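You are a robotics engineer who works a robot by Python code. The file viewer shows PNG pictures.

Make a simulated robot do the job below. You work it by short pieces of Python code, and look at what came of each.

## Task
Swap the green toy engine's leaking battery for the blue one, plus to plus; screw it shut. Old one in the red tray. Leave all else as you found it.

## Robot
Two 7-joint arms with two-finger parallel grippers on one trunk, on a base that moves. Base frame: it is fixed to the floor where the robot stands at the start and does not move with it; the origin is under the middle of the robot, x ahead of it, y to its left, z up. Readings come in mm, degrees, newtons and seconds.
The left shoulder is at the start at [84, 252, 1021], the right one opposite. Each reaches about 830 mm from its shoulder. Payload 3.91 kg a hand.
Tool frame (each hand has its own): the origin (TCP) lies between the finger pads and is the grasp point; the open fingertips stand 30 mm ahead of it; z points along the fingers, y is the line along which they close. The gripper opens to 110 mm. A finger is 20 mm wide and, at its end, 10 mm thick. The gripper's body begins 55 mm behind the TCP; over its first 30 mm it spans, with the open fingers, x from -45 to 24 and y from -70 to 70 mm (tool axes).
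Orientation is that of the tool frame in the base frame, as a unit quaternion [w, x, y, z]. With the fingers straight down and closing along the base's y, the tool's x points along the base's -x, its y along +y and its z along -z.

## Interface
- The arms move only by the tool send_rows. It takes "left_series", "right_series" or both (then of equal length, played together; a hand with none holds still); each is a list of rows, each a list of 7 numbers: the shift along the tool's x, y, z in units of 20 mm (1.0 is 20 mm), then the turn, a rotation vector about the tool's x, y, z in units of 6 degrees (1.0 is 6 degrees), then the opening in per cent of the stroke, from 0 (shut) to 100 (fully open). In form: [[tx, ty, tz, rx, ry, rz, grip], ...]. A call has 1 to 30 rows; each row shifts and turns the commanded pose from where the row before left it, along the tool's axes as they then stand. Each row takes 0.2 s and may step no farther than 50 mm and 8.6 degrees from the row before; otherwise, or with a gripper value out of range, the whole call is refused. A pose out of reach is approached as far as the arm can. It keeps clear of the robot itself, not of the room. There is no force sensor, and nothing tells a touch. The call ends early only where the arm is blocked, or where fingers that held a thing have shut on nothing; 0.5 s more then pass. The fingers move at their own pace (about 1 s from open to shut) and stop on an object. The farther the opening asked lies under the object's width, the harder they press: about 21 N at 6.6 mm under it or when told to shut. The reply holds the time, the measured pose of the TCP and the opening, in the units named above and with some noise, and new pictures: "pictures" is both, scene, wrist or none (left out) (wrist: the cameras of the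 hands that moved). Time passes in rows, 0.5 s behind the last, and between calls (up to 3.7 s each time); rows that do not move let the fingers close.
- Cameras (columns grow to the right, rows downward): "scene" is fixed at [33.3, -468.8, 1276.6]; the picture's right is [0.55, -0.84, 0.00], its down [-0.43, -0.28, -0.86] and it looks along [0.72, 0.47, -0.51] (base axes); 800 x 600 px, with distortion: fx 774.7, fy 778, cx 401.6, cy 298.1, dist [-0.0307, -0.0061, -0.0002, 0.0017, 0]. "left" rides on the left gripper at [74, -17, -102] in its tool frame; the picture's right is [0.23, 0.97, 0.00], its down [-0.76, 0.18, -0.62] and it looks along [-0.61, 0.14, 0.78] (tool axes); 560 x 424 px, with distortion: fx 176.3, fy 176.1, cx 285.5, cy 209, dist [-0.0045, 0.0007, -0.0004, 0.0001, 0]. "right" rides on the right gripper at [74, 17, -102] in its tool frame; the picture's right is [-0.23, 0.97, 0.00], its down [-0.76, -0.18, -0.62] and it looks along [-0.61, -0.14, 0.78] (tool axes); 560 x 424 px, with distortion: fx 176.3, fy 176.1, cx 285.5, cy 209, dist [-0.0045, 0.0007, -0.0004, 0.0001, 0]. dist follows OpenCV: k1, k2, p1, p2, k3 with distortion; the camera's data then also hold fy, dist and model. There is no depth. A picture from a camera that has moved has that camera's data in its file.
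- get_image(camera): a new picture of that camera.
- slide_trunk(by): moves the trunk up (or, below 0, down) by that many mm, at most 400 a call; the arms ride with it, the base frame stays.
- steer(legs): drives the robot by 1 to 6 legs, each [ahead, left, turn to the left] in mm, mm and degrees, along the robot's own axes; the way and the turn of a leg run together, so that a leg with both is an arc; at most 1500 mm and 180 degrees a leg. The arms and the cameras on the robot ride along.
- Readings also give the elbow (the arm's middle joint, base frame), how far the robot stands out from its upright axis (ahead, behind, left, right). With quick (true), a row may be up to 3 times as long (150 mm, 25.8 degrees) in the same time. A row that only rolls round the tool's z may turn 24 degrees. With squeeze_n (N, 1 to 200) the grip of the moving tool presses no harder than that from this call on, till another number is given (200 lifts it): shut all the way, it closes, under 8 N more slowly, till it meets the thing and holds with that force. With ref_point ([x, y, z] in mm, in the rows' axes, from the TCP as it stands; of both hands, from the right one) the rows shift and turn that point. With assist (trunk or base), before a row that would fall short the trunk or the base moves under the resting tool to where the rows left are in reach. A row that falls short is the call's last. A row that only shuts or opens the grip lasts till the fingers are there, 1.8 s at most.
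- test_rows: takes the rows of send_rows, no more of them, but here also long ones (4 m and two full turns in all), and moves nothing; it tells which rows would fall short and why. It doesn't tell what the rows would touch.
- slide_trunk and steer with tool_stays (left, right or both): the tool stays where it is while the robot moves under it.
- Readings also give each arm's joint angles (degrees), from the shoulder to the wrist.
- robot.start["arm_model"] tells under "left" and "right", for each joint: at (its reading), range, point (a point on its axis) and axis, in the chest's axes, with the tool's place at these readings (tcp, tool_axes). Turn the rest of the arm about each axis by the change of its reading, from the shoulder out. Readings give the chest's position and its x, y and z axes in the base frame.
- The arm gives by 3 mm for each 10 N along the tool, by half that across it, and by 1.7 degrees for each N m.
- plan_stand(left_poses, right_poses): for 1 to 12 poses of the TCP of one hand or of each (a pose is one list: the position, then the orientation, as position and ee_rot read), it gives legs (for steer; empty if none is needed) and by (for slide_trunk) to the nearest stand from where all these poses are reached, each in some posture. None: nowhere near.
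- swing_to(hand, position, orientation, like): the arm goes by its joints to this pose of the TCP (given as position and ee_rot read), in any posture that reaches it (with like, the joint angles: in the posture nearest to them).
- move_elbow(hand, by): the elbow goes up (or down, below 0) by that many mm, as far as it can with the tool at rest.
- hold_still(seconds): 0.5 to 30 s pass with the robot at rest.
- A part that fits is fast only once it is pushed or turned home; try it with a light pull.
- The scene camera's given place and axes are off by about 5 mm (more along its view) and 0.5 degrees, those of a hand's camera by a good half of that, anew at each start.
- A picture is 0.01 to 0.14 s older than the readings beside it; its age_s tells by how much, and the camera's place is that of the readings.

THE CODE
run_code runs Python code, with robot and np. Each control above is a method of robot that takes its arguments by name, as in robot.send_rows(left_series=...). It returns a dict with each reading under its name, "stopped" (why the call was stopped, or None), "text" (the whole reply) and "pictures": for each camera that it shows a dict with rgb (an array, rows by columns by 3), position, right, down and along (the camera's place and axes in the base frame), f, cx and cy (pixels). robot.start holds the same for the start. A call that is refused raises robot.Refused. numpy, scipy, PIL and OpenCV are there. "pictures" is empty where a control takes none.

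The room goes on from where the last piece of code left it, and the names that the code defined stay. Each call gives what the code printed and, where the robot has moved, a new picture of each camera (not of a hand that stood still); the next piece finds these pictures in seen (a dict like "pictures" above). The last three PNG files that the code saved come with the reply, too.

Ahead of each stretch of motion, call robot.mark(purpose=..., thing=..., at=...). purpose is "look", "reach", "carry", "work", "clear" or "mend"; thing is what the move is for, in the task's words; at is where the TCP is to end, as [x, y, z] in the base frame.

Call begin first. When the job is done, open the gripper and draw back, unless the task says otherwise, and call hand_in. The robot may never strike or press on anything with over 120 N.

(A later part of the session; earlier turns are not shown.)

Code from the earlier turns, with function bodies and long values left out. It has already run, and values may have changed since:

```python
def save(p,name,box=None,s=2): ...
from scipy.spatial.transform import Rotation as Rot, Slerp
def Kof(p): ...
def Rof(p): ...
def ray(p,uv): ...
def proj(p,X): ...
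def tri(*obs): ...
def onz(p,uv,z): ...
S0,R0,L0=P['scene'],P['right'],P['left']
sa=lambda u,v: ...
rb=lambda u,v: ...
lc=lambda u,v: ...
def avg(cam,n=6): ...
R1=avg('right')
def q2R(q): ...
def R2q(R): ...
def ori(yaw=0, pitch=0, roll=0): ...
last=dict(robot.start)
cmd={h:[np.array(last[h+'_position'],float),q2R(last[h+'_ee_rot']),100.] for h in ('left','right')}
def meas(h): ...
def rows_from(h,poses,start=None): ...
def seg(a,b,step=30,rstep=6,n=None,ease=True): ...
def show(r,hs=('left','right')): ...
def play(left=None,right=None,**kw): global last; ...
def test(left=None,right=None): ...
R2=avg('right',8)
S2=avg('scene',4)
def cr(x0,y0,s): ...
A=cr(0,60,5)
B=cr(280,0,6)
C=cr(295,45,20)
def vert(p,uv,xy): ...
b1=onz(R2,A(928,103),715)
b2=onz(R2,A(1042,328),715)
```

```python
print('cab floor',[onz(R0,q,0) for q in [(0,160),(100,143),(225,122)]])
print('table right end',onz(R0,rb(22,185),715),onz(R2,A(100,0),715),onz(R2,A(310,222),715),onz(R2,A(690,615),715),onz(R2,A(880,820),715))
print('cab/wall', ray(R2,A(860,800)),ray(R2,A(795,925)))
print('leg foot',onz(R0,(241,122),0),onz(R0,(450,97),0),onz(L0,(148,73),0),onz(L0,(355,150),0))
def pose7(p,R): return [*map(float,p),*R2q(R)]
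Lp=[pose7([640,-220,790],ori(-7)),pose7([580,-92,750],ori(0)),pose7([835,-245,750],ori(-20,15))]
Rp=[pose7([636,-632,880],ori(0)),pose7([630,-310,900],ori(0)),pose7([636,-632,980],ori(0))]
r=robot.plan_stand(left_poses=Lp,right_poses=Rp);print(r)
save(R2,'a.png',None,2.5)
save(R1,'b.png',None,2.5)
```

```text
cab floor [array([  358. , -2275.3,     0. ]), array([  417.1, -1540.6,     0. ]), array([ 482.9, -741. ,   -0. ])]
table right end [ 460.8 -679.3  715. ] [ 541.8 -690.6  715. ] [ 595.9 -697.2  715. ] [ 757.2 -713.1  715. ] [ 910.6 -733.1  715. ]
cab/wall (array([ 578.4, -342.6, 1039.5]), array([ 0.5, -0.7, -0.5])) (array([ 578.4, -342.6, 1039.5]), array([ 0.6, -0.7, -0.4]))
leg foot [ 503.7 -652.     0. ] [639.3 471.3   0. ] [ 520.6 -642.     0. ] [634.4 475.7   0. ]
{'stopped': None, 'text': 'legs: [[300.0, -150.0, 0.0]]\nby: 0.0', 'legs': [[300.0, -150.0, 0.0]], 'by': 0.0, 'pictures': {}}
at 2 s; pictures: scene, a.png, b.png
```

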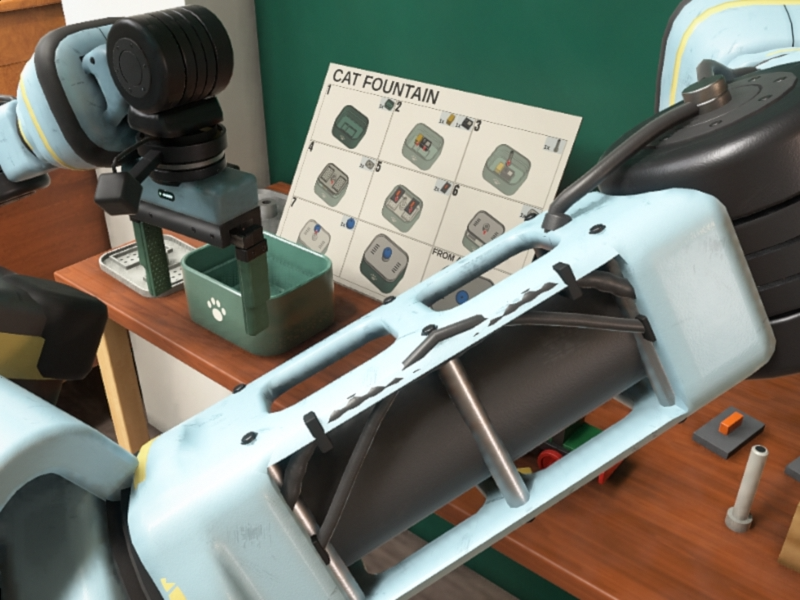

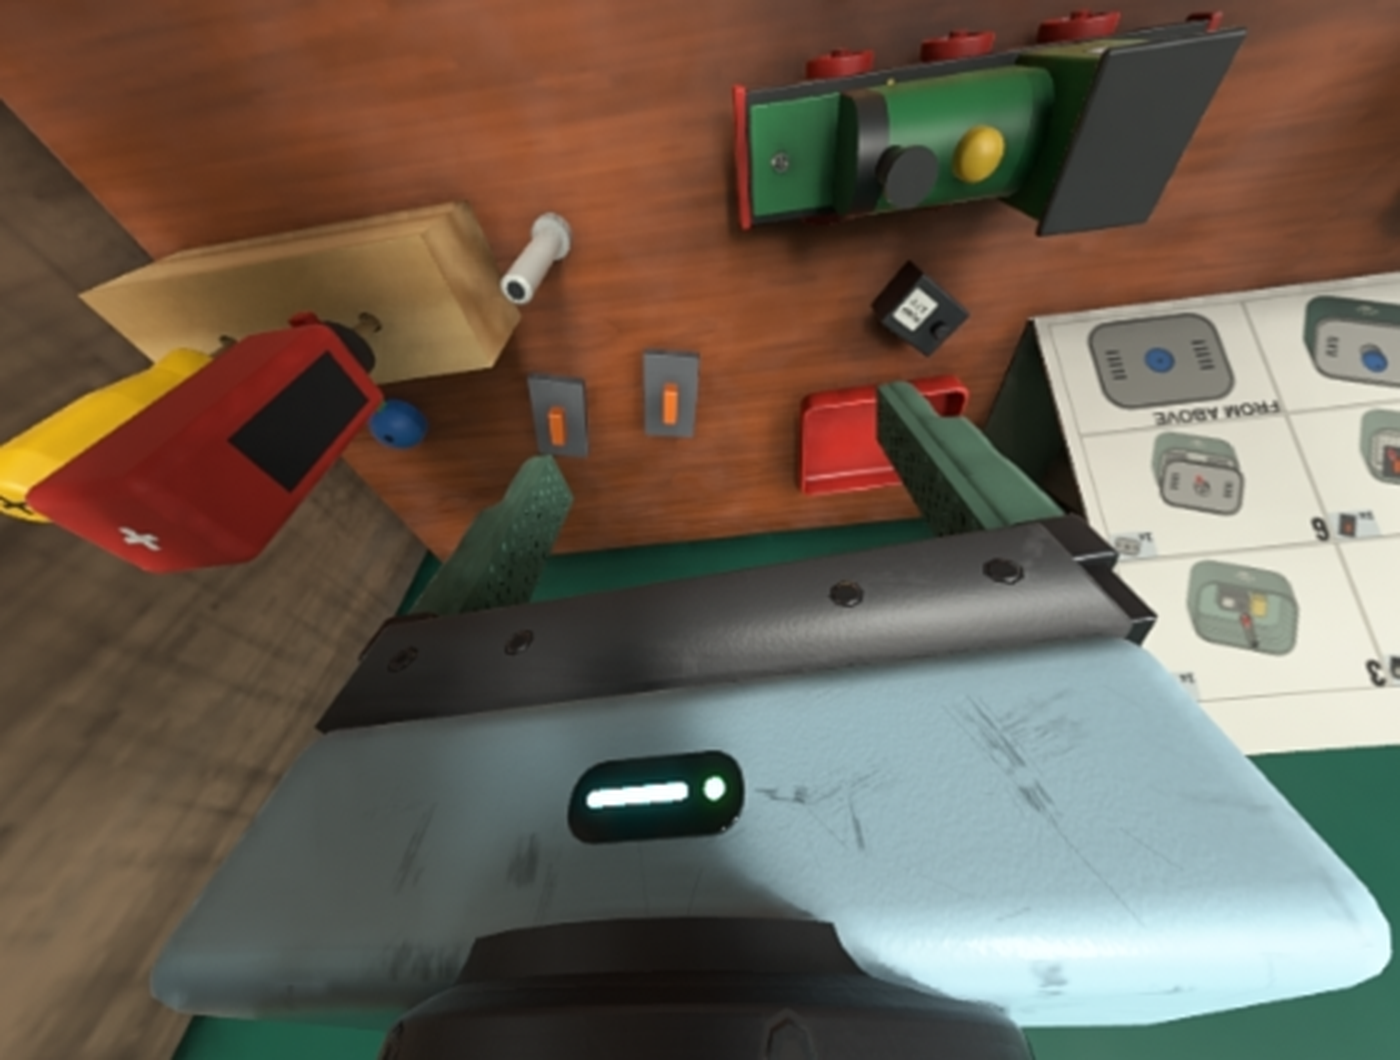

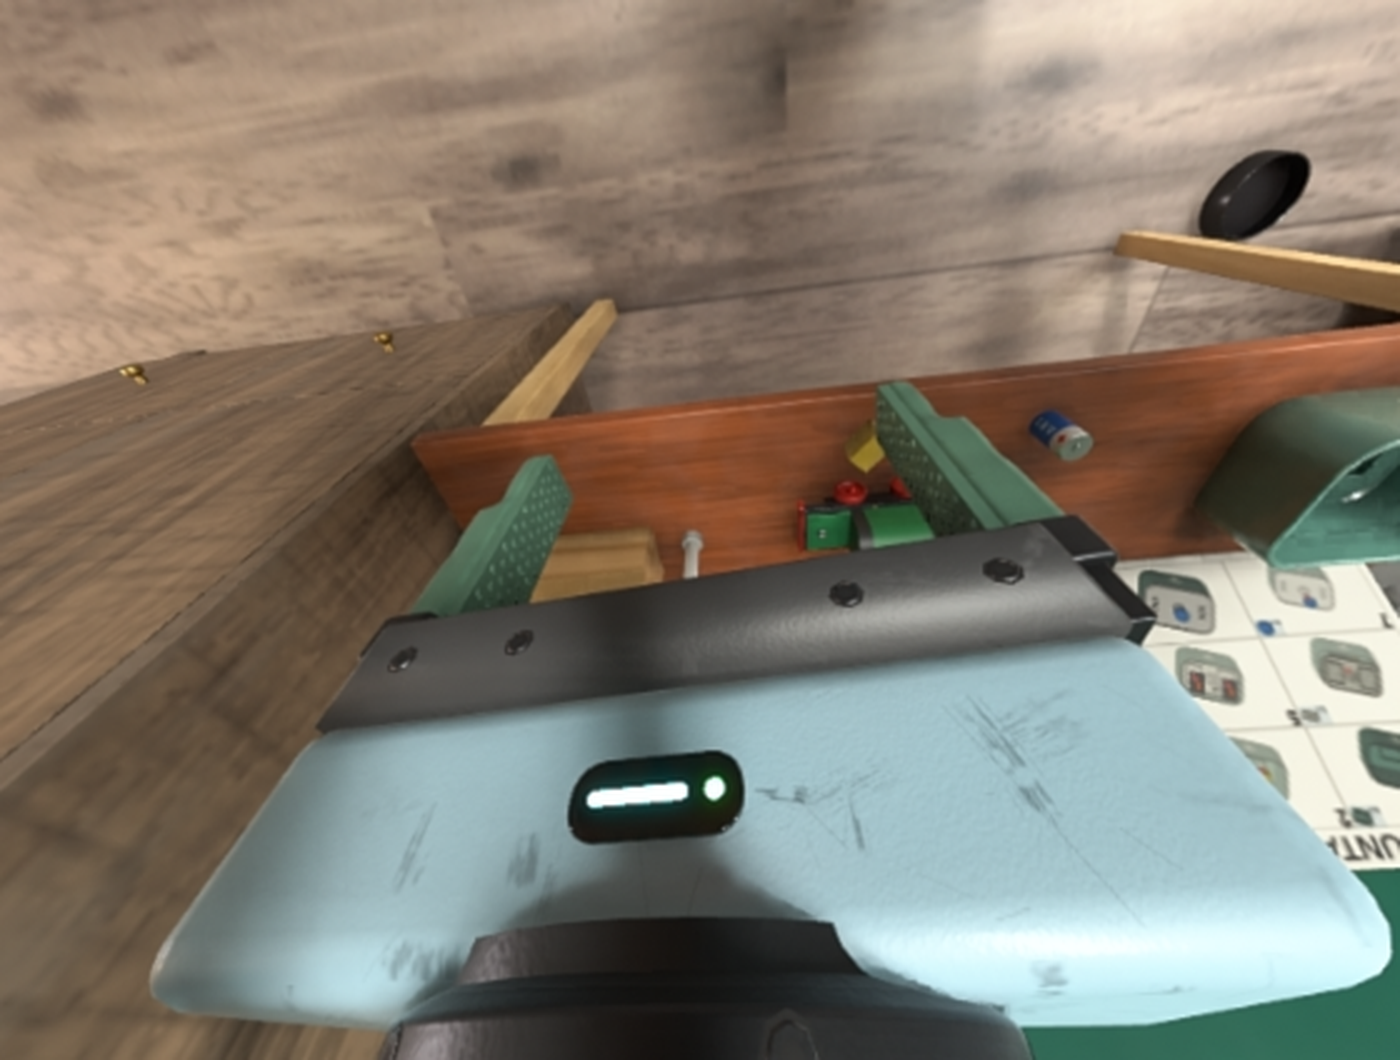

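```python
from scipy.optimize import least_squares
AM=robot.start['arm_model']
def fk(h,J,cp,CA):
    m=AM[h];R=Rot.identity();t=np.zeros(3);pts=[]
    for i in range(7):
        p=np.array(m['point'][i]);a=np.array(m['axis'][i]);a=a/np.linalg.norm(a)
        pts.append(R.apply(p)+t)
        Ri=Rot.from_rotvec(a*np.radians(J[i]-m['at'][i]))
        t=R.apply(p-Ri.apply(p))+t;R=R*Ri
    tcp=R.apply(m['tcp'])+t;Rt=R*Rot.from_matrix(np.array(m['tool_axes']).T)
    return cp+CA.apply(tcp),CA*Rt,[cp+CA.apply(q) for q in pts]
def chest(r): return np.array(r['chest position']),Rot.from_matrix(np.array(r['chest axes']).T)
cp,CA=chest(last)
for h in ('left','right'):
    p,R,pts=fk(h,last[h+'_joint angles'],cp,CA);print(p,last[h+'_position'],np.array(pts))
print(last['text'])
def chest_at(x,y,hd):
    Z=Rot.from_euler('z',hd,degrees=True);return np.array([x,y,0])+Z.apply(cp),Z*CA
def ik(h,p,R,c,J0,elbz=None):
    rg=np.array(AM[h]['range'],float)
    def f(J):
        a,b,pts=fk(h,J,*c)
        e=[*(a-p),*(np.degrees((b*R.inv()).as_rotvec())*5),*(0.01*(J-J0))]
        if elbz: e.append(0.05*(pts[3][2]-elbz))
        return e
    s=least_squares(f,np.clip(J0,rg[:,0]+1,rg[:,1]-1),bounds=(rg[:,0],rg[:,1]))
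    a,b,pts=fk(h,s.x,*c);return s.x,round(float(np.linalg.norm(s.fun[:6])),1),pts[3]
c=chest_at(95,-250,-14)
JL=np.array(last['left_joint angles']);JR=np.array(last['right_joint angles'])
for p,R in [([610,-70,900],ori(-60,15)),([640,-230,800],ori(-97,30)),([640,-230,770],ori(-97,0)),([580,-92,750],ori(-97,45)),([840,-235,755],ori(-30,12)),([700,0,770],ori(-97,30))]:
    print('L',p,ik('left',np.array(p),R,c,JL))
for p,R in [([636,-632,890],ori(-7)),([636,-632,1000],ori(-7)),([630,-310,910],ori(-7))]:
    print('R',p,ik('right',np.array(p),R,c,JR))
```

```text
[434.    0.9 942.3] [432.8, 0.7, 942.0] [[  85.3  181.7 1021.5]
 [  85.3  251.7 1021.5]
 [ 183.2  268.2 1011.8]
 [ 417.6  280.  1001.7]
 [ 443.3  189.7 1043.6]
 [ 434.1    0.7 1132.4]
 [ 434.1    0.8 1077.4]]
[ 671.  -360.2  951.2] [669.2, -360.3, 950.8] [[  85.3 -182.3 1021.4]
 [  85.3 -252.3 1021.4]
 [ 154.7 -311.7 1061.7]
 [ 338.1 -431.  1147. ]
 [ 440.4 -425.2 1154.2]
 [ 638.5 -360.5 1138.5]
 [ 647.9 -360.4 1084.2]]
t: 2.5
left_position: [432.8, 0.7, 942.0]
left_ee_rot: [0.0, -0.001, 1.0, 0.0]
left_gripper_width: 110.2
left_joint angles: [119.0, 9.5, -64.5, 103.5, 90.2, -115.2, 92.9]
left_elbow: [414.5, 276.3, 1000.3]
right_position: [669.2, -360.3, 950.8]
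right_ee_rot: [0.086, -0.001, 0.996, 0.001]
right_gripper_width: 109.9
right_joint angles: [-25.3, 143.5, 52.9, 63.6, 116.2, -76.3, 18.4]
right_elbow: [335.0, -431.6, 1146.7]
right joints allow a turn about the tool's z of: [150.0, -190.0]
trunk travel left (down, up): [-281.0, 233.0]
robot x, y, heading: [-1.9, 0.1, -0.1]
stands out: [704.0, 318.0, 345.0, 508.0]
chest position: [68.8, -0.3, 1032.8]
chest axes: [[0.823, 0.0, -0.568], [0.0, 1.0, 0.0001], [0.568, -0.0001, 0.823]]
L [610, -70, 900] (array([104.1,  68.7, -54.1, 124.4,  91.3, -93. ,   7.6]), 0.0, array([448. , 231.8, 987.6]))
L [640, -230, 800] (array([ 92.1,  44.7, -56.9, 106.6,  85.3, -78.2, -29.8]), 0.0, array([507.5, 129.3, 898.5]))
L [640, -230, 770] (array([108.4,  34.5, -79.1, 100.9,  77.2, -93.9, -18.3]), 0.0, array([550.9,  65.2, 945.5]))
L [580, -92, 750] (array([ 71.4,  75.8, -55. , 116.4, 111.1, -51.8, -61.7]), 0.0, array([389.9, 262.2, 947.2]))
L [840, -235, 755] (array([111.5,  19.6, -76.9,  51.3,  71.9, -77.3,  14.7]), 0.0, array([566. , -21.3, 954.6]))
L [700, 0, 770] (array([ 79.9,  65.3, -44.4,  89.9, 100.4, -81.3, -67.4]), 0.0, array([433.3, 227.6, 925.3]))
R [636, -632, 890] (array([-33.8, 147. ,  64.1,  78. , 110.7, -81. ,  32.2]), 0.0, array([ 348. , -736.6, 1117.5]))
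R [636, -632, 1000] (array([ -37.7,  147. ,   89.9,   71.3,  101.1, -103.4,   32.6]), 3.0, array([ 352.1, -735. , 1111. ]))
R [630, -310, 910] (array([-46.2, 147. ,  90. , 110.3,  97.2, -74.3,  70.6]), 164.5, array([ 361.9, -737.5, 1068.6]))
at 2 s; pictures: none, as the robot has not moved
```

```python
c0=(cp,CA)
Jn=np.array([100,55,-70,90,80,-100,30.])
for p,R in [([636,-632,890],ori(-7)),([636,-632,990],ori(-7)),([630,-310,910],ori(-7)),([630,-310,970],ori(-7))]:
    for ez in (980,1040,1100):
        print('R',p,ez,ik('right',np.array(p),R,c,np.array([100,55,70,90,-80,-100,30.]),ez),ik('right',np.array(p),R,c,Jn,ez))
```

```text
R [636, -632, 890] 980 (array([ 109.5,  -23. ,   47.3,   63.8,  -59.3, -115. ,  -35.7]), 43.1, array([ 443.4, -483.8,  959.1])) (array([ 113.8,   32.2,  -60.9,   78. ,   75.4, -110.4,   33.8]), 0.0, array([ 363.4, -737. ,  980.3]))
R [636, -632, 890] 1040 (array([ 109.6,  -23. ,   47.4,   63.7,  -59.4, -115. ,  -35.7]), 43.1, array([ 443.5, -483.9,  959.5])) (array([127.6,  35.8, -84.6,  78. ,  90.9, -97.5,  35.4]), 0.0, array([ 353.8, -750.2, 1039.4]))
R [636, -632, 890] 1100 (array([ 109.7,  -23. ,   47.5,   63.6,  -59.5, -115. ,  -35.7]), 43.1, array([ 443.6, -483.9,  959.8])) (array([ 141.9,   34.5, -108.3,   78. ,  105.6,  -85. ,   33.5]), 0.0, array([ 348.7, -743.2, 1098.6]))
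R [636, -632, 990] 980 (array([ 132.8,  -23. ,   71.5,   51.7,  -82.9, -115. ,  -35.7]), 43.7, array([ 445.4, -490.4, 1076.1])) (array([ 128.2,   30.5,  -66.4,   71.3,   84.6, -115. ,   33.2]), 0.2, array([ 371.9, -728.8, 1052.5]))
R [636, -632, 990] 1040 (array([ 132.9,  -23. ,   71.6,   51.7,  -83. , -115. ,  -35.7]), 43.7, array([ 445.3, -490.4, 1076.3])) (array([ 128.3,   30.5,  -66.5,   71.3,   84.6, -115. ,   33.2]), 0.0, array([ 372. , -728.8, 1052.7]))
R [636, -632, 990] 1100 (array([ 132.9,  -23. ,   71.7,   51.7,  -83. , -115. ,  -35.7]), 43.7, array([ 445.3, -490.4, 1076.6])) (array([ 139.5,   32.8,  -87. ,   71.3,   98.5, -104.4,   32.9]), 0.0, array([ 356.4, -734.8, 1099.2]))
R [630, -310, 910] 980 (array([ 134. ,  -23. ,  147. ,    2. , -132.1, -105.5,   17.3]), 133.1, array([ 447.9, -479.4, 1047.4])) (array([ 114.8,   -7.1,  -60.1,   70.1,   68.5, -114.9,   62.9]), 0.0, array([ 448. , -528.8,  980.5]))
R [630, -310, 910] 1040 (array([ 134. ,  -23. ,  147. ,    2. , -132.1, -105.5,   17.3]), 133.1, array([ 447.9, -479.4, 1047.4])) (array([ 126.7,   -2.6,  -78.4,   70.1,   88.1, -101.5,   65.8]), 0.0, array([ 448.3, -552.1, 1039.7]))
R [630, -310, 910] 1100 (array([ 134. ,  -23. ,  147. ,    2. , -132.1, -105.5,   17.3]), 133.1, array([ 447.9, -479.4, 1047.5])) (array([138.7,  -2.1, -96.1,  70.1, 105.5, -88.7,  64.3]), 0.0, array([ 439.5, -552.9, 1099. ]))
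R [630, -310, 970] 980 (array([ 116.3,  -23. ,    6.8,  144. , -164. , -115. , -154.4]), 512.6, array([ 447. , -467.2, 1006.3])) (array([ 124.7,   -7.3,  -62.4,   65.9,   78. , -115. ,   63.5]), 0.2, array([ 450.3, -528.1, 1035.7]))
R [630, -310, 970] 1040 (array([ 116.3,  -23. ,    6.8,  144. , -164. , -115. , -154.4]), 512.6, array([ 447. , -467.2, 1006.5])) (array([ 125.6,   -6.8,  -63.9,   65.8,   79.7, -114. ,   63.7]), 0.0, array([ 450. , -530.2, 1040.2]))
R [630, -310, 970] 1100 (array([ 116.4,  -23. ,    6.8,  144. , -164. , -115. , -154.4]), 512.6, array([ 447. , -467.2, 1006.7])) (array([ 137.7,   -3.3,  -83.5,   65.8,   99.7, -100.5,   63.8]), 0.0, array([ 440.2, -545.7, 1099.4]))
at 2 s; pictures: none, as the robot has not moved
```

```python
for pe in ([594,-260,1010],[590,-460,1010],[480,-450,1030]):
    Je,e,el=ik('right',np.array(pe,float),ori(0),c0,Jn,1090)
    print(pe,Je,e,el)
    for s in np.linspace(0,1,9):
        p,R,pts=fk('right',JR+(Je-JR)*s,*c0);print('  ',p,R.apply([0,0,100]),pts[3])
```

```text
[594, -260, 1010] [ 137.3   37.   -78.8   76.7   96.  -110.5   41.9] 0.0 [ 360.6 -429.  1089.4]
   [ 671.  -360.2  951.2] [ 17.1   0.2 -98.5] [ 338.1 -431.  1147. ]
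   [ 598.6 -536.1 1032.5] [ 22.6 -12.6 -96.6] [ 249.4 -495.  1182. ]
   [ 495.7 -653.3 1035.3] [ 21.9  -9.7 -97.1] [ 164.5 -544.5 1162.8]
   [ 426.4 -695.8  970.4] [ 20.7   6.4 -97.6] [ 113.7 -575.4 1101.8]
   [ 423.9 -665.2  889. ] [ 17.8  27.7 -94.4] [ 114.4 -585.1 1027.1]
   [ 475.4 -579.3  844. ] [  9.8  44.  -89.3] [ 164.4 -573.1  971.9]
   [ 540.7 -465.4  858.5] [ -1.8  46.4 -88.5] [ 242.7 -540.8  961.5]
   [ 584.3 -351.9  921.9] [ -8.1  31.  -94.7] [ 318.1 -491.4 1004.3]
   [ 594. -260. 1010.] [   0.   -0. -100.] [ 360.6 -429.  1089.4]
[590, -460, 1010] [ 141.    51.8  -84.4   64.2   91.2 -111.1   13.1] 0.0 [ 304.2 -495.5 1089. ]
   [ 671.  -360.2  951.2] [ 17.1   0.2 -98.5] [ 338.1 -431.  1147. ]
   [ 603.6 -537.9 1045.8] [ 23.6 -16.5 -95.7] [ 253.  -487.7 1189.1]
   [ 495.6 -666.8 1067.9] [ 22.6 -18.5 -95.6] [ 168.1 -533.9 1181. ]
   [ 408.8 -731.5 1017.3] [ 20.4  -7.2 -97.6] [ 110.5 -566.5 1132.4]
   [ 383.6 -732.1  935.3] [ 18.2  11.2 -97.7] [  97.4 -583.2 1066.2]
   [ 420.1 -682.7  873.8] [ 13.2  27.7 -95.2] [ 130.  -583.3 1011.4]
   [ 488.3 -606.2  865.4] [  4.8  33.7 -94. ] [ 192.8 -567.3  992.2]
   [ 552.9 -526.   914.9] [ -1.7  24.3 -97. ] [ 259.9 -537.2 1019.7]
   [ 590. -460. 1010.] [   0.   -0. -100.] [ 304.2 -495.5 1089. ]
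[480, -450, 1030] [ 150.9   68.4  -89.4   93.1  101.7 -114.3   27.2] 0.0 [ 219.8 -550.8 1088.2]
   [ 671.  -360.2  951.2] [ 17.1   0.2 -98.5] [ 338.1 -431.  1147. ]
   [ 603.1 -506.8 1048.5] [ 21.9 -16.5 -96.2] [ 254.5 -479.2 1199. ]
   [ 502.  -614.9 1083.7] [ 20.5 -19.  -96. ] [ 166.6 -520.7 1203.1]
   [ 416.4 -670.8 1055.7] [ 18.3  -8.9 -97.9] [  99.8 -553.1 1166.1]
   [ 379.5 -673.3  996.8] [ 16.5   7.9 -98.3] [  71.4 -574.8 1107.6]
   [ 392.5 -633.1  949.3] [ 12.6  23.1 -96.5] [  84.9 -584.9 1053.3]
   [ 430.8 -569.   939.6] [  5.7  29.1 -95.5] [ 129.1 -583.5 1026. ]
   [ 465.9 -502.1  970.4] [ -0.1  21.3 -97.7] [ 182.3 -571.6 1038.1]
   [ 480. -450. 1030.] [  -0.   -0. -100.] [ 219.8 -550.8 1088.2]
at 2 s; pictures: none, as the robot has not moved
```

```python
def segd(p1,q1,p2,q2):
    s=np.linspace(0,1,80)[:,None];a=p1+(q1-p1)*s;b=p2+(q2-p2)*s
    return np.min(np.linalg.norm(a[:,None]-b[None],axis=2))
CAM=np.array(S0['position'])
def clear(J,c,X):
    _,_,pts=fk('right',J,*c);X=np.array(X,float)
    return [round(segd(CAM,X,pts[0],pts[1])),round(segd(CAM,X,pts[1],pts[3]))]
# silhouettes seen so far
for uv in [(600,490),(470,575),(380,305),(130,455),(60,395)]:
    o,d=ray(S2,uv);print(uv,clear(JR,c0,o+800*d))
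JR0=np.array(robot.start['right_joint angles'])
for uv in [(228,470),(120,372),(500,455),(300,495)]:
    o,d=ray(S0,uv);print(uv,clear(JR0,c0,o+800*d))
for st in [(200,0,0),(240,0,0),(240,40,0),(260,30,-10),(280,50,-15),(280,80,-20)]:
    c=chest_at(*st);print(st)
    for ez in (1150,1250):
        J,e,el=ik('right',np.array([630,-310,910.]),ori(-7),c,JR0,ez)
        print('   ',J,e,el,'screw',clear(J,c,[630,-310,757]),'mid',clear(J,c,[640,-230,765]),'peg',clear(J,c,[651,-135,765]))
    print('    L tray',ik('left',np.array([840,-230,755.]),ori(-50,20),c,JL)[:2],'L hold',ik('left',np.array([638,-235,770.]),ori(-97,-15),c,JL)[:2])
    print('    R yel',ik('right',np.array([636,-632,990.]),ori(-7),c,JR0,1200)[:2])
```

```text
(600, 490) [230, 55]
(470, 575) [181, 56]
(380, 305) [198, 44]
(130, 455) [94, 42]
(60, 395) [101, 73]
(228, 470) [115, 55]
(120, 372) [120, 87]
(500, 455) [204, 46]
(300, 495) [132, 45]
(200, 0, 0)
    [ -4.9 120.1  44.6 123.1 109.9 -78.6  58.5] 0.0 [ 419.3 -529.8 1150.6] screw [145, 57] mid [110, 32] peg [72, 7]
    [ 12.7 139.1  16.9 123.1 125.4 -57.7  46.8] 0.0 [ 407.8 -463.5 1249.5] screw [145, 96] mid [110, 65] peg [72, 31]
    L tray (array([114.2, -23. , -90. ,  33. ,  78.5, -60.4,   7.3]), 40.2) L hold (array([114.1, -23. , -90. ,  63.9,  76.2, -97.4, -10.5]), 61.7)
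    R yel (array([ 24.9, 124.4,  -6.6,  76.3, 127.4, -83. ,  -8.1]), 0.0)
(240, 0, 0)
    [  3.  116.6  39.  131.2 109.9 -78.7  61.8] 0.0 [ 432.1 -541.4 1150.5] screw [136, 69] mid [96, 44] peg [52, 19]
    [ 19.2 136.1  13.9 131.2 122.7 -57.9  50.8] 0.0 [ 418.5 -477.9 1249.6] screw [136, 102] mid [96, 69] peg [52, 34]
    L tray (array([113.8, -23. , -90. ,  38.3,  75.8, -63.3,  13. ]), 19.7) L hold (array([112.9, -23. , -90. ,  69.8,  76.5, -99.1,  -4.6]), 58.4)
    R yel (array([ 37.9, 123.5, -16.1,  84.1, 124.7, -83.2,  -6.8]), 0.0)
(240, 40, 0)
    [ 14.5 114.   25.5 129.2 109.8 -78.7  53.7] 0.0 [ 401.3 -511.1 1150.1] screw [175, 79] mid [134, 57] peg [89, 34]
    [ 24.4 135.    4.8 129.2 123.2 -57.9  42.5] 0.0 [ 396.6 -445.9 1249.5] screw [175, 126] mid [134, 95] peg [89, 62]
    L tray (array([113.2, -23. , -90. ,  41.6,  73.5, -61. ,  16.8]), 48.9) L hold (array([113.1, -23. , -90. ,  70.1,  76.5, -95.5,  -4.3]), 91.8)
    R yel (array([ 32.3, 124. , -17. ,  74.6, 128.2, -83. , -15.4]), 0.0)
(260, 30, -10)
    [-11.1 123.6  52.9 125.4 109.8 -78.6  56.2] 0.0 [ 410.4 -520.9 1150.8] screw [159, 67] mid [122, 43] peg [80, 19]
    [  9.1 140.8  24.3 125.4 124.5 -57.8  44.7] 0.0 [ 402.2 -455.  1249.6] screw [159, 110] mid [122, 79] peg [80, 45]
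    L tray (array([111.8, -14.2, -84.9,  47.3,  67.7, -69. ,  22.8]), 0.0) L hold (array([ 113.5,  -23. ,  -90. ,   64.6,   78.8, -101.5,    0.6]), 27.8)
    R yel (array([ 13.7, 126.8,   6. ,  74.9, 128.1, -83. , -11.6]), 0.0)
(280, 50, -15)
    [-14.1 125.9  55.9 123.9 109.9 -78.6  52.6] 0.0 [ 397.8 -506.9 1150.8] screw [177, 71] mid [139, 48] peg [97, 25]
    [  6.7 142.5  27.  123.9 125.1 -57.7  41. ] 0.0 [ 393.4 -440.  1249.6] screw [177, 120] mid [139, 90] peg [97, 57]
    L tray (array([111.6,  -7.8, -85.5,  57.3,  65.4, -71. ,  31.7]), 0.0) L hold (array([ 113.6,  -23. ,  -90. ,   63.4,   80. , -102.3,    4.5]), 17.7)
    R yel (array([  5.2, 130.4,  12.1,  69.7, 130.8, -82.8, -15.9]), 0.0)
(280, 80, -20)
    [-18.  130.   58.3 117.2 110.1 -78.6  45.6] 0.0 [ 375.5 -477.  1150.8] screw [211, 75] mid [175, 53] peg [134, 30]
    [  2.6 146.5  28.6 117.2 127.9 -57.5  33.1] 0.0 [ 378.  -407.1 1249.5] screw [211, 137] mid [175, 108] peg [134, 77]
    L tray (array([111.8,  -5.5, -85.1,  56.8,  65. , -71.2,  34. ]), 0.0) L hold (array([ 114.4,  -23. ,  -90. ,   58.1,   80.9, -101.8,    4.4]), 14.4)
    R yel (array([ -7.4, 141.6,  10.4,  54.9, 144.5, -82.2, -27.2]), 0.0)
at 2 s; pictures: none, as the robot has not moved
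```

```python
H=cr(0,0,2.5)
print('sign bottom right',onz(R2,H(1030,319),715),'bottom',onz(S0,(335,283),715),onz(S0,(465,338),715))
print('blue dot',tri((S0,(462,297)),(R2,H(1159,360))))
print('no 6',tri((S0,(455,190)),(R2,H(1320,527))))
print('pic3',tri((S0,(507,170)),(R2,H(1243,608))))
a=onz(S0,(335,283),715);b=onz(S0,(465,338),715);c3=tri((S0,(455,190)),(R2,H(1320,527)))[0]
n=np.cross(b-a,c3-a);n/=np.linalg.norm(n)
def onplane(p,uv,a,n):
    o,d=ray(p,uv);return o+d*np.dot(a-o,n)/np.dot(d,n)
print('top corners',onplane(S2,(331,63),a,n),onplane(S2,(582,117),a,n))
tb=onz(S0,(265,357),715);print('tub',tb,[onz(S0,q,805) for q in [(182,262),(262,297),(333,262),(255,232)]])
print('tray',[onz(R2,H(*q),733) for q in [(803,397),(965,381),(802,493)]],'pump',onz(R2,H(922,315),745))
```

```text
sign bottom right [ 773.5 -129.7  715. ] bottom [806.7 152.4 715. ] [784.2 -77.7 715. ]
blue dot (array([795.8, -64.6, 766.4]), [0.5, 0.5])
no 6 (array([867.7,  -8.4, 874.5]), [1.7, 1.7])
pic3 (array([876.7, -76.9, 915.1]), [0.9, 0.9])
top corners [948.7 253.7 989.5] [ 908.7 -155.1  989.4]
tub [608.8 112.2 715. ] [array([617.9, 252.6, 805. ]), array([608.1, 105.5, 805. ]), array([724.8,  88.2, 805. ]), array([735.7, 233.2, 805. ])]
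tray [array([ 786.2, -304.1,  733. ]), array([ 803.5, -177.9,  733. ]), array([ 894. , -313.1,  733. ])] pump [ 734.8 -222.8  745. ]
at 2 s; pictures: none, as the robot has not moved
```

```python
robot.mark(purpose="reach",thing="toy engine and screwdriver",at=[670,-360,950])
r=robot.steer(legs=[[273,60,-16]],tool_stays='right');last=r
print(r['text'])
def sync(h):
    p,R=meas(h);cmd[h]=[p,R,cmd[h][2]]
sync('left');sync('right')
```

```text
t: 8.7
left_position: [690.3, -95.3, 941.6]
left_ee_rot: [0.0, 0.139, 0.99, 0.0]
left_gripper_width: 110.2
left_joint angles: [119.0, 9.5, -64.5, 103.5, 90.2, -115.2, 92.9]
left_elbow: [750.4, 173.4, 998.3]
right_position: [666.7, -358.3, 949.5]
right_ee_rot: [0.087, 0.001, 0.996, -0.001]
right_gripper_width: 109.9
right_joint angles: [-6.2, 129.0, 50.6, 117.4, 110.2, -71.5, 39.0]
right_elbow: [374.4, -522.9, 1181.6]
trunk travel left (down, up): [-281.0, 233.0]
robot x, y, heading: [273.0, 24.8, -15.8]
stands out: [519.0, 318.0, 345.0, 574.0]
chest position: [340.0, 2.8, 1032.0]
chest axes: [[0.7909, -0.2274, -0.5681], [0.2763, 0.9611, -0.0001], [0.546, -0.1569, 0.823]]
at 9 s; pictures: scene, right, left
```

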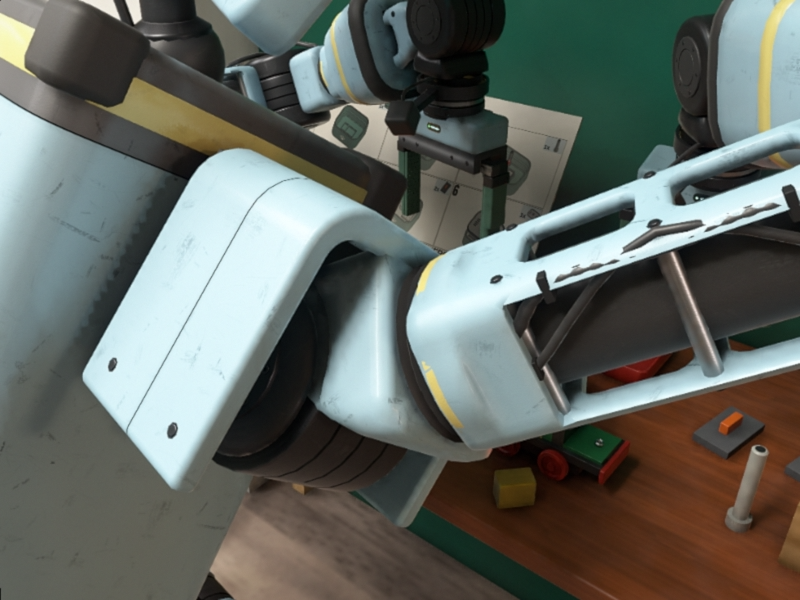

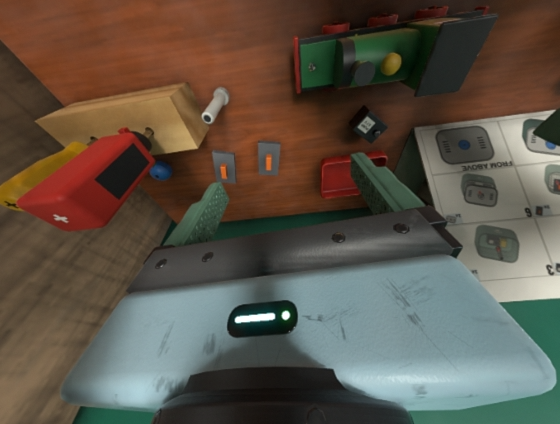

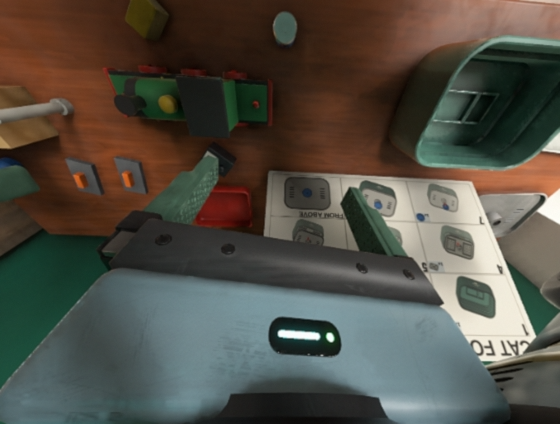

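```python
S3=avg('scene',8);L3=avg('left',6);R3=avg('right',6)
save(S3,'a.png',(560,415,640,490),12)
save(L3,'b.png',(90,0,320,180),6)
save(R3,'c.png',(0,120,170,240),8)
```

```text
at 9 s; pictures: a.png, b.png, c.png
```

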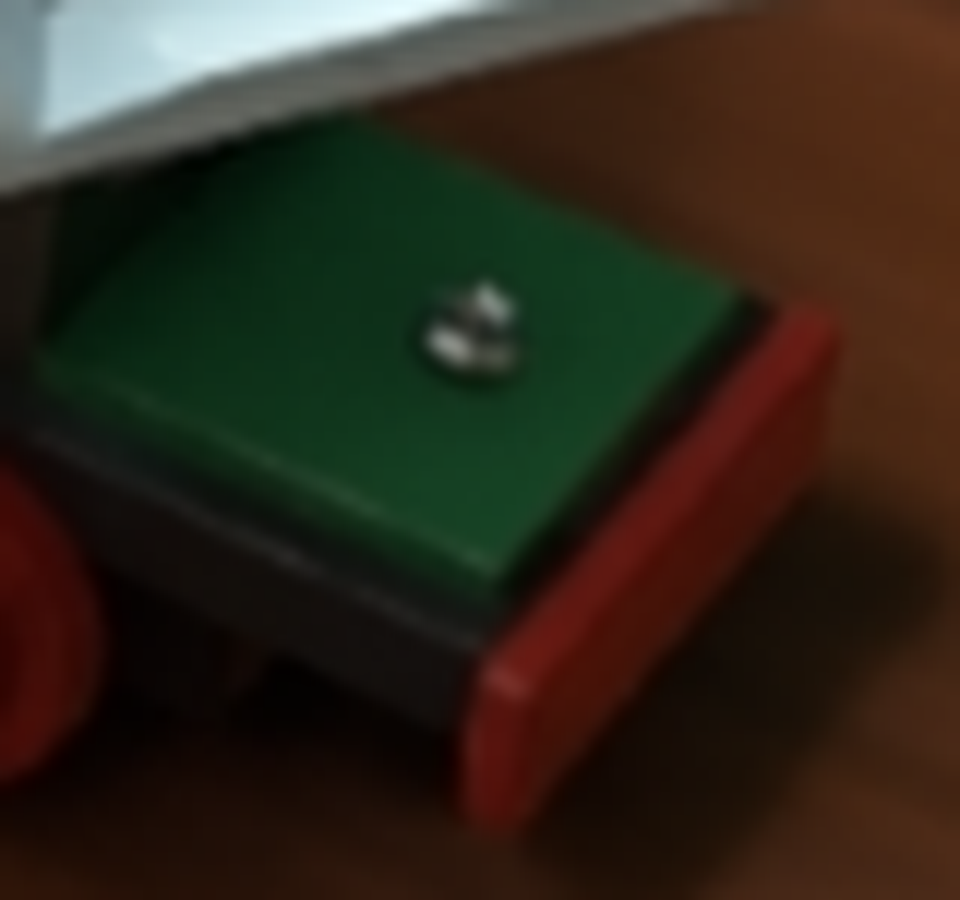

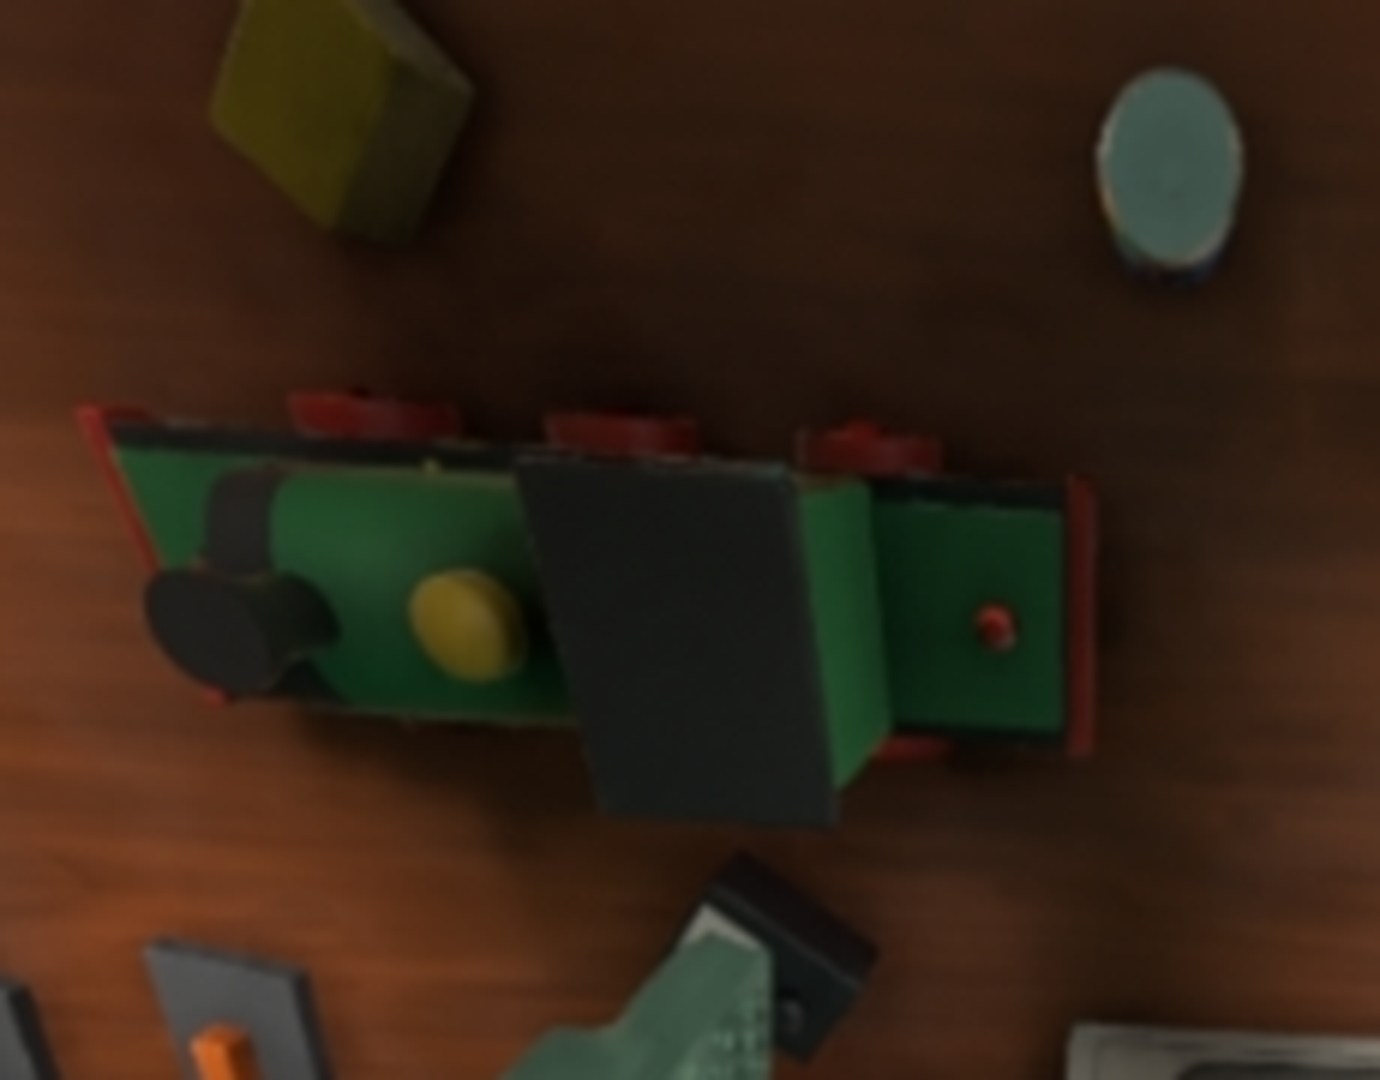

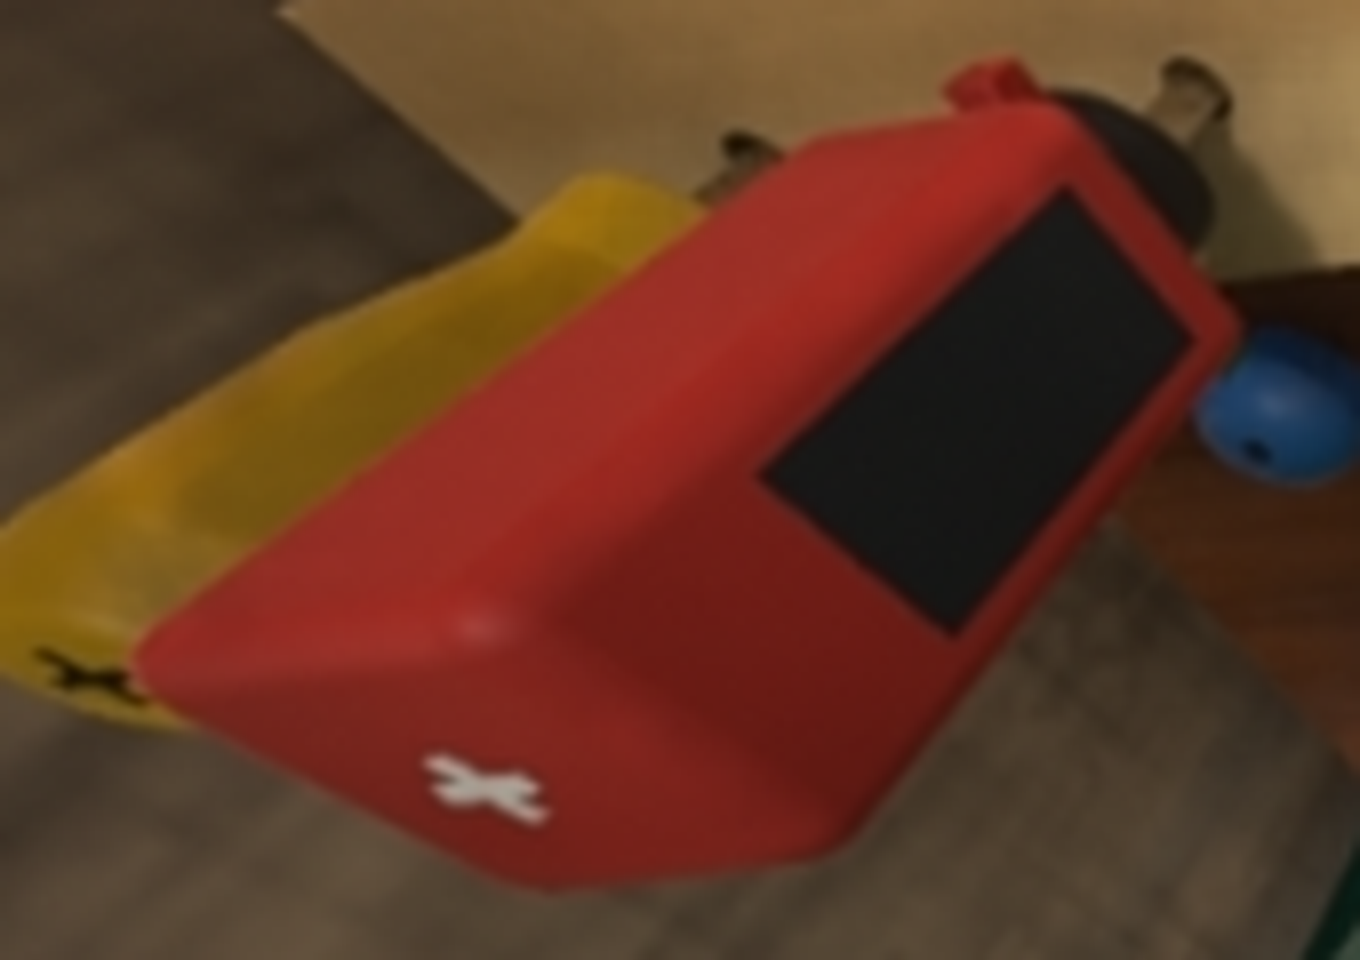

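```python
def curve(a,ctrl,b,step=30,rstep=6,n=None,rspan=(0,1),gspan=(0,1)):
    from math import comb
    pa,Ra,ga=a;pb,Rb,gb=b
    Pn=np.array([pa,*ctrl,pb],float);k=len(Pn)-1
    u=np.linspace(0,1,400)
    X=sum(comb(k,i)*((1-u)**(k-i)*u**i)[:,None]*Pn[i] for i in range(k+1))
    L=np.r_[0,np.cumsum(np.linalg.norm(np.diff(X,axis=0),axis=1))]
    rv=(Ra.inv()*Rb).as_rotvec();an=np.degrees(np.linalg.norm(rv))/(rspan[1]-rspan[0])
    if n is None:n=max(1,int(np.ceil(max(L[-1]/step,an/rstep))))
    out=[]
    for i in range(1,n+1):
        s=i/n;s=0.5*s+0.5*(3*s*s-2*s**3)
        p=np.array([np.interp(s*L[-1],L,X[:,j]) for j in range(3)])
        sr=np.clip((s-rspan[0])/(rspan[1]-rspan[0]),0,1);sg=np.clip((s-gspan[0])/(gspan[1]-gspan[0]),0,1)
        out.append((p,Ra*Rot.from_rotvec(rv*sr),ga+(gb-ga)*sg))
    return out
pth=curve(cmd['right'],[[660,-380,1010],[645,-520,1005]],([636,-628,985],ori(-60),55))
print([np.round(p[0]) for p in pth])
t=test(right=pth)
if t.get('every row is in reach'):
    robot.mark(purpose="reach",thing="yellow screwdriver",at=[636,-632,888])
    r=play(right=pth,pictures='both')
else: print(t)
```

```text
[array([ 665., -366.,  964.]), array([ 662., -383.,  978.]), array([ 659., -408.,  988.]), array([ 655., -437.,  995.]), array([ 651., -469.,  998.]), array([ 648., -501.,  999.]), array([ 645., -533.,  997.]), array([ 642., -563.,  995.]), array([ 639., -590.,  991.]), array([ 637., -612.,  988.]), array([ 636., -628.,  985.])]
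every row is in reach
{'stopped': None, 'text': 'every row is in reach', 'every row is in reach': '', 'pictures': {}}
at 9 s; pictures: scene
```

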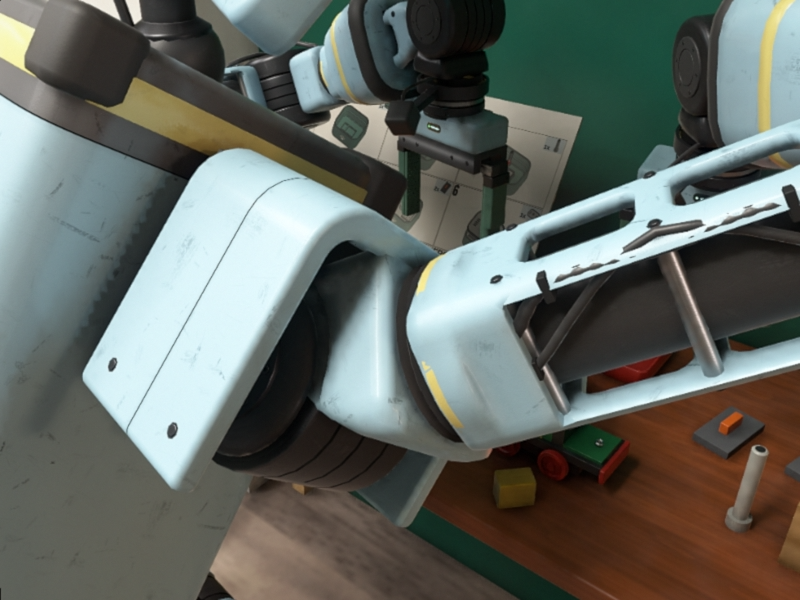

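```python
def ok(**k): return 'every row is in reach' in test(**k)
robot.mark(purpose="reach",thing="yellow screwdriver",at=[636,-632,888])
r=play(right=pth,pictures='both')
R4=avg('right',6)
save(R4,'a.png',(150,0,450,240),4.5)
```

```text
t 11.5 stopped None
  right [ 635.5 -628.9  983.5] err [-0.5 -0.9 -1.5] rot err [ 0.3 -0.  -0.2] w 59.8 J [-3.8, 120.8, 38.1, 75.6, 114.3, -91.6, 49.5] elb [340.2, -548.2, 1155.4]
at 12 s; pictures: scene, right, a.png
```

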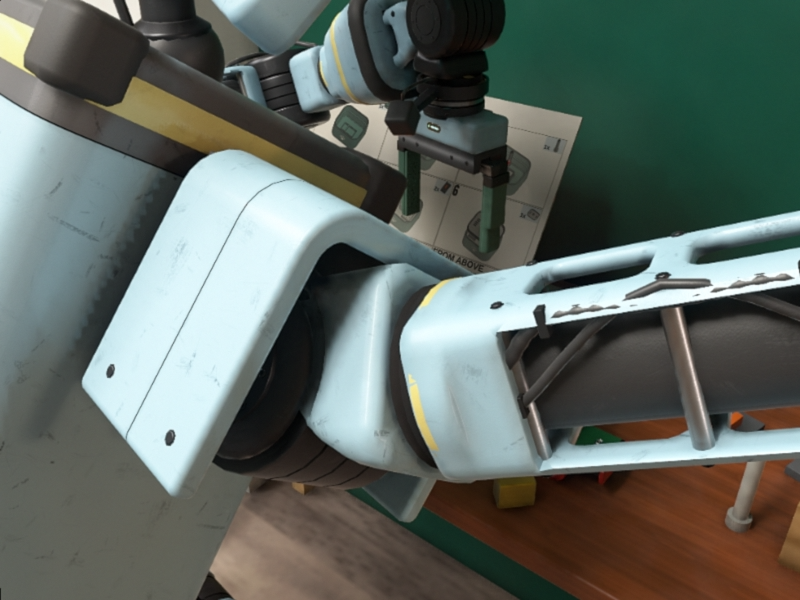

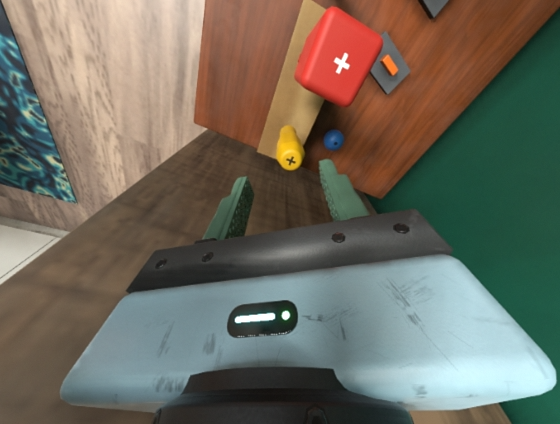

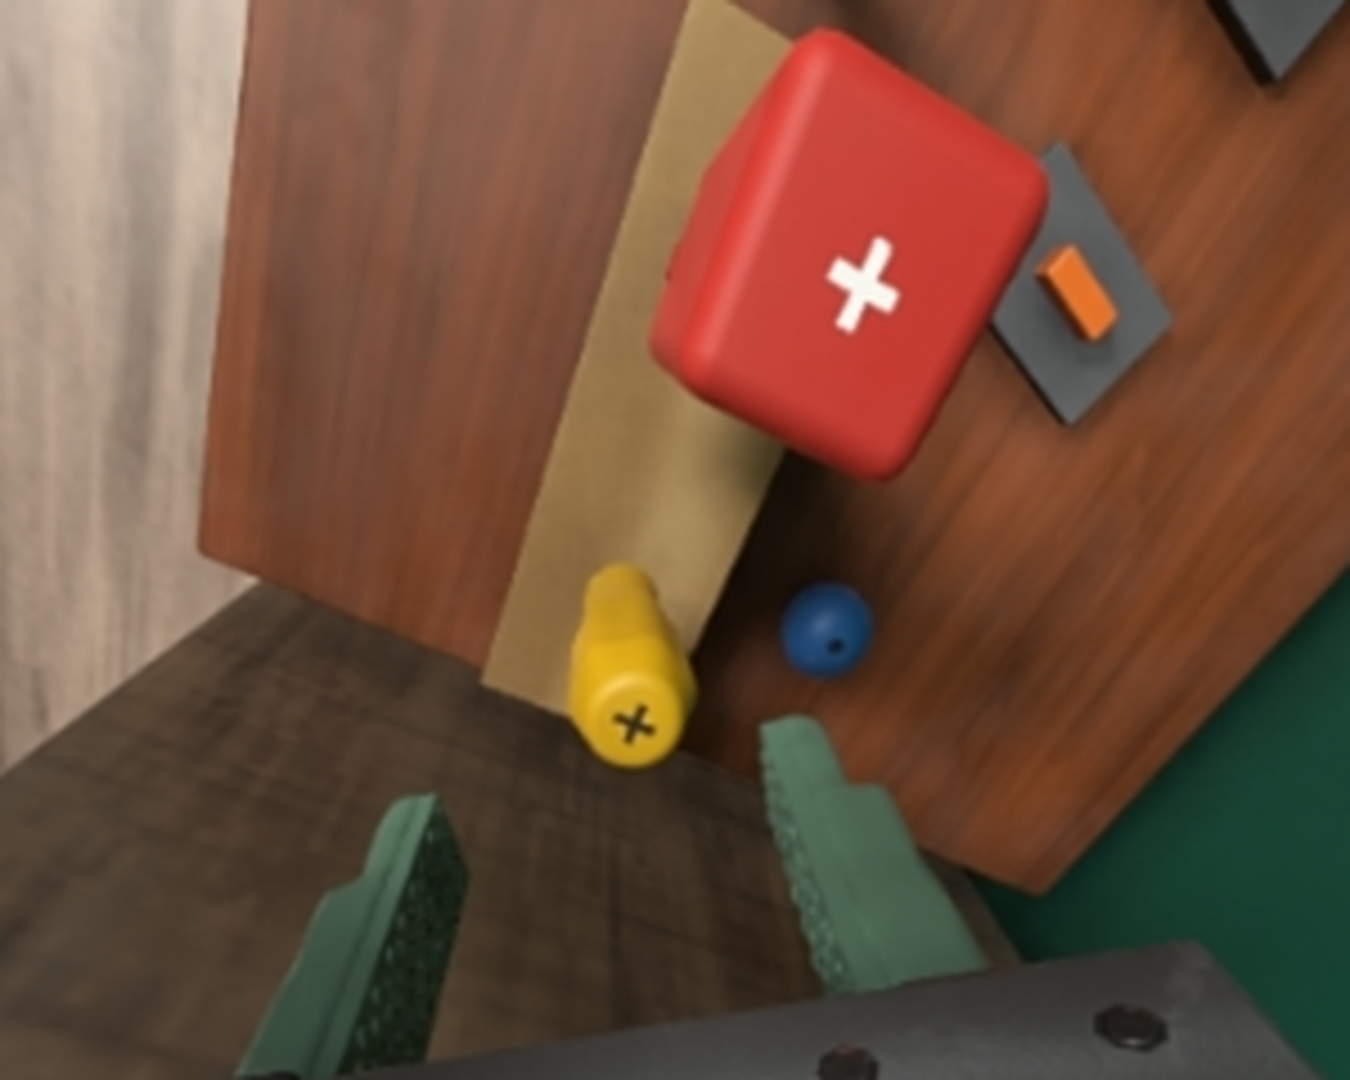

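```python
D=cr(150,0,4.5);E=cr(0,120,8)
yt=tri((R4,D(634,723)),(R3,E(95,677)),(R2,A(30,712)));rt=tri((R4,D(863,285)),(R3,E(487,788)),(R2,A(279,778)))
print(yt,rt)
print('ball',tri((R4,D(827,630)),(R2,A(797,548))),'blk corner',tri((R4,D(481,682)),(R2,A(158,292))),'tab corner',tri((R4,D(199,549)),(R0,rb(22,185))))
z=yt[0][2]
print('cross',[onz(R4,D(*q),z) for q in [(614,716),(655,731),(642,704),(627,743)]])
z=rt[0][2]
print('red',[onz(R4,D(*q),z) for q in [(820,30),(1050,180),(885,480),(685,375)]])
save(R4,'a.png',(265,115,315,180),16)
im=R4['rgb'][115:180,265:315].astype(float);g=im[...,0]+im[...,1]
g=np.clip((g-330)/(460-330),0,1)*255
save(g.astype(np.uint8),'b.png',None,16)
```

```text
(array([ 638.5, -625.7,  912.2]), [1.8, 1.0, 1.3]) (array([ 645. , -543.1,  942.3]), [1.9, 0.9, 1.5])
ball (array([ 736.5, -634.6,  722.5]), [1.8, 1.8]) blk corner (array([ 596.9, -678.1,  783. ]), [1.1, 1.1]) tab corner (array([ 463.8, -686. ,  706.7]), [0.4, 0.4])
cross [array([ 635.5, -625.1,  912.2]), array([ 645.6, -625.9,  912.2]), array([ 640.7, -620.6,  912.2]), array([ 640.3, -630.6,  912.2])]
red [array([ 630.5, -522.6,  942.3]), array([ 665.5, -525.9,  942.3]), array([ 661.7, -563.3,  942.3]), array([ 626.5, -559.7,  942.3])]
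at 12 s; pictures: a.png, b.png
```

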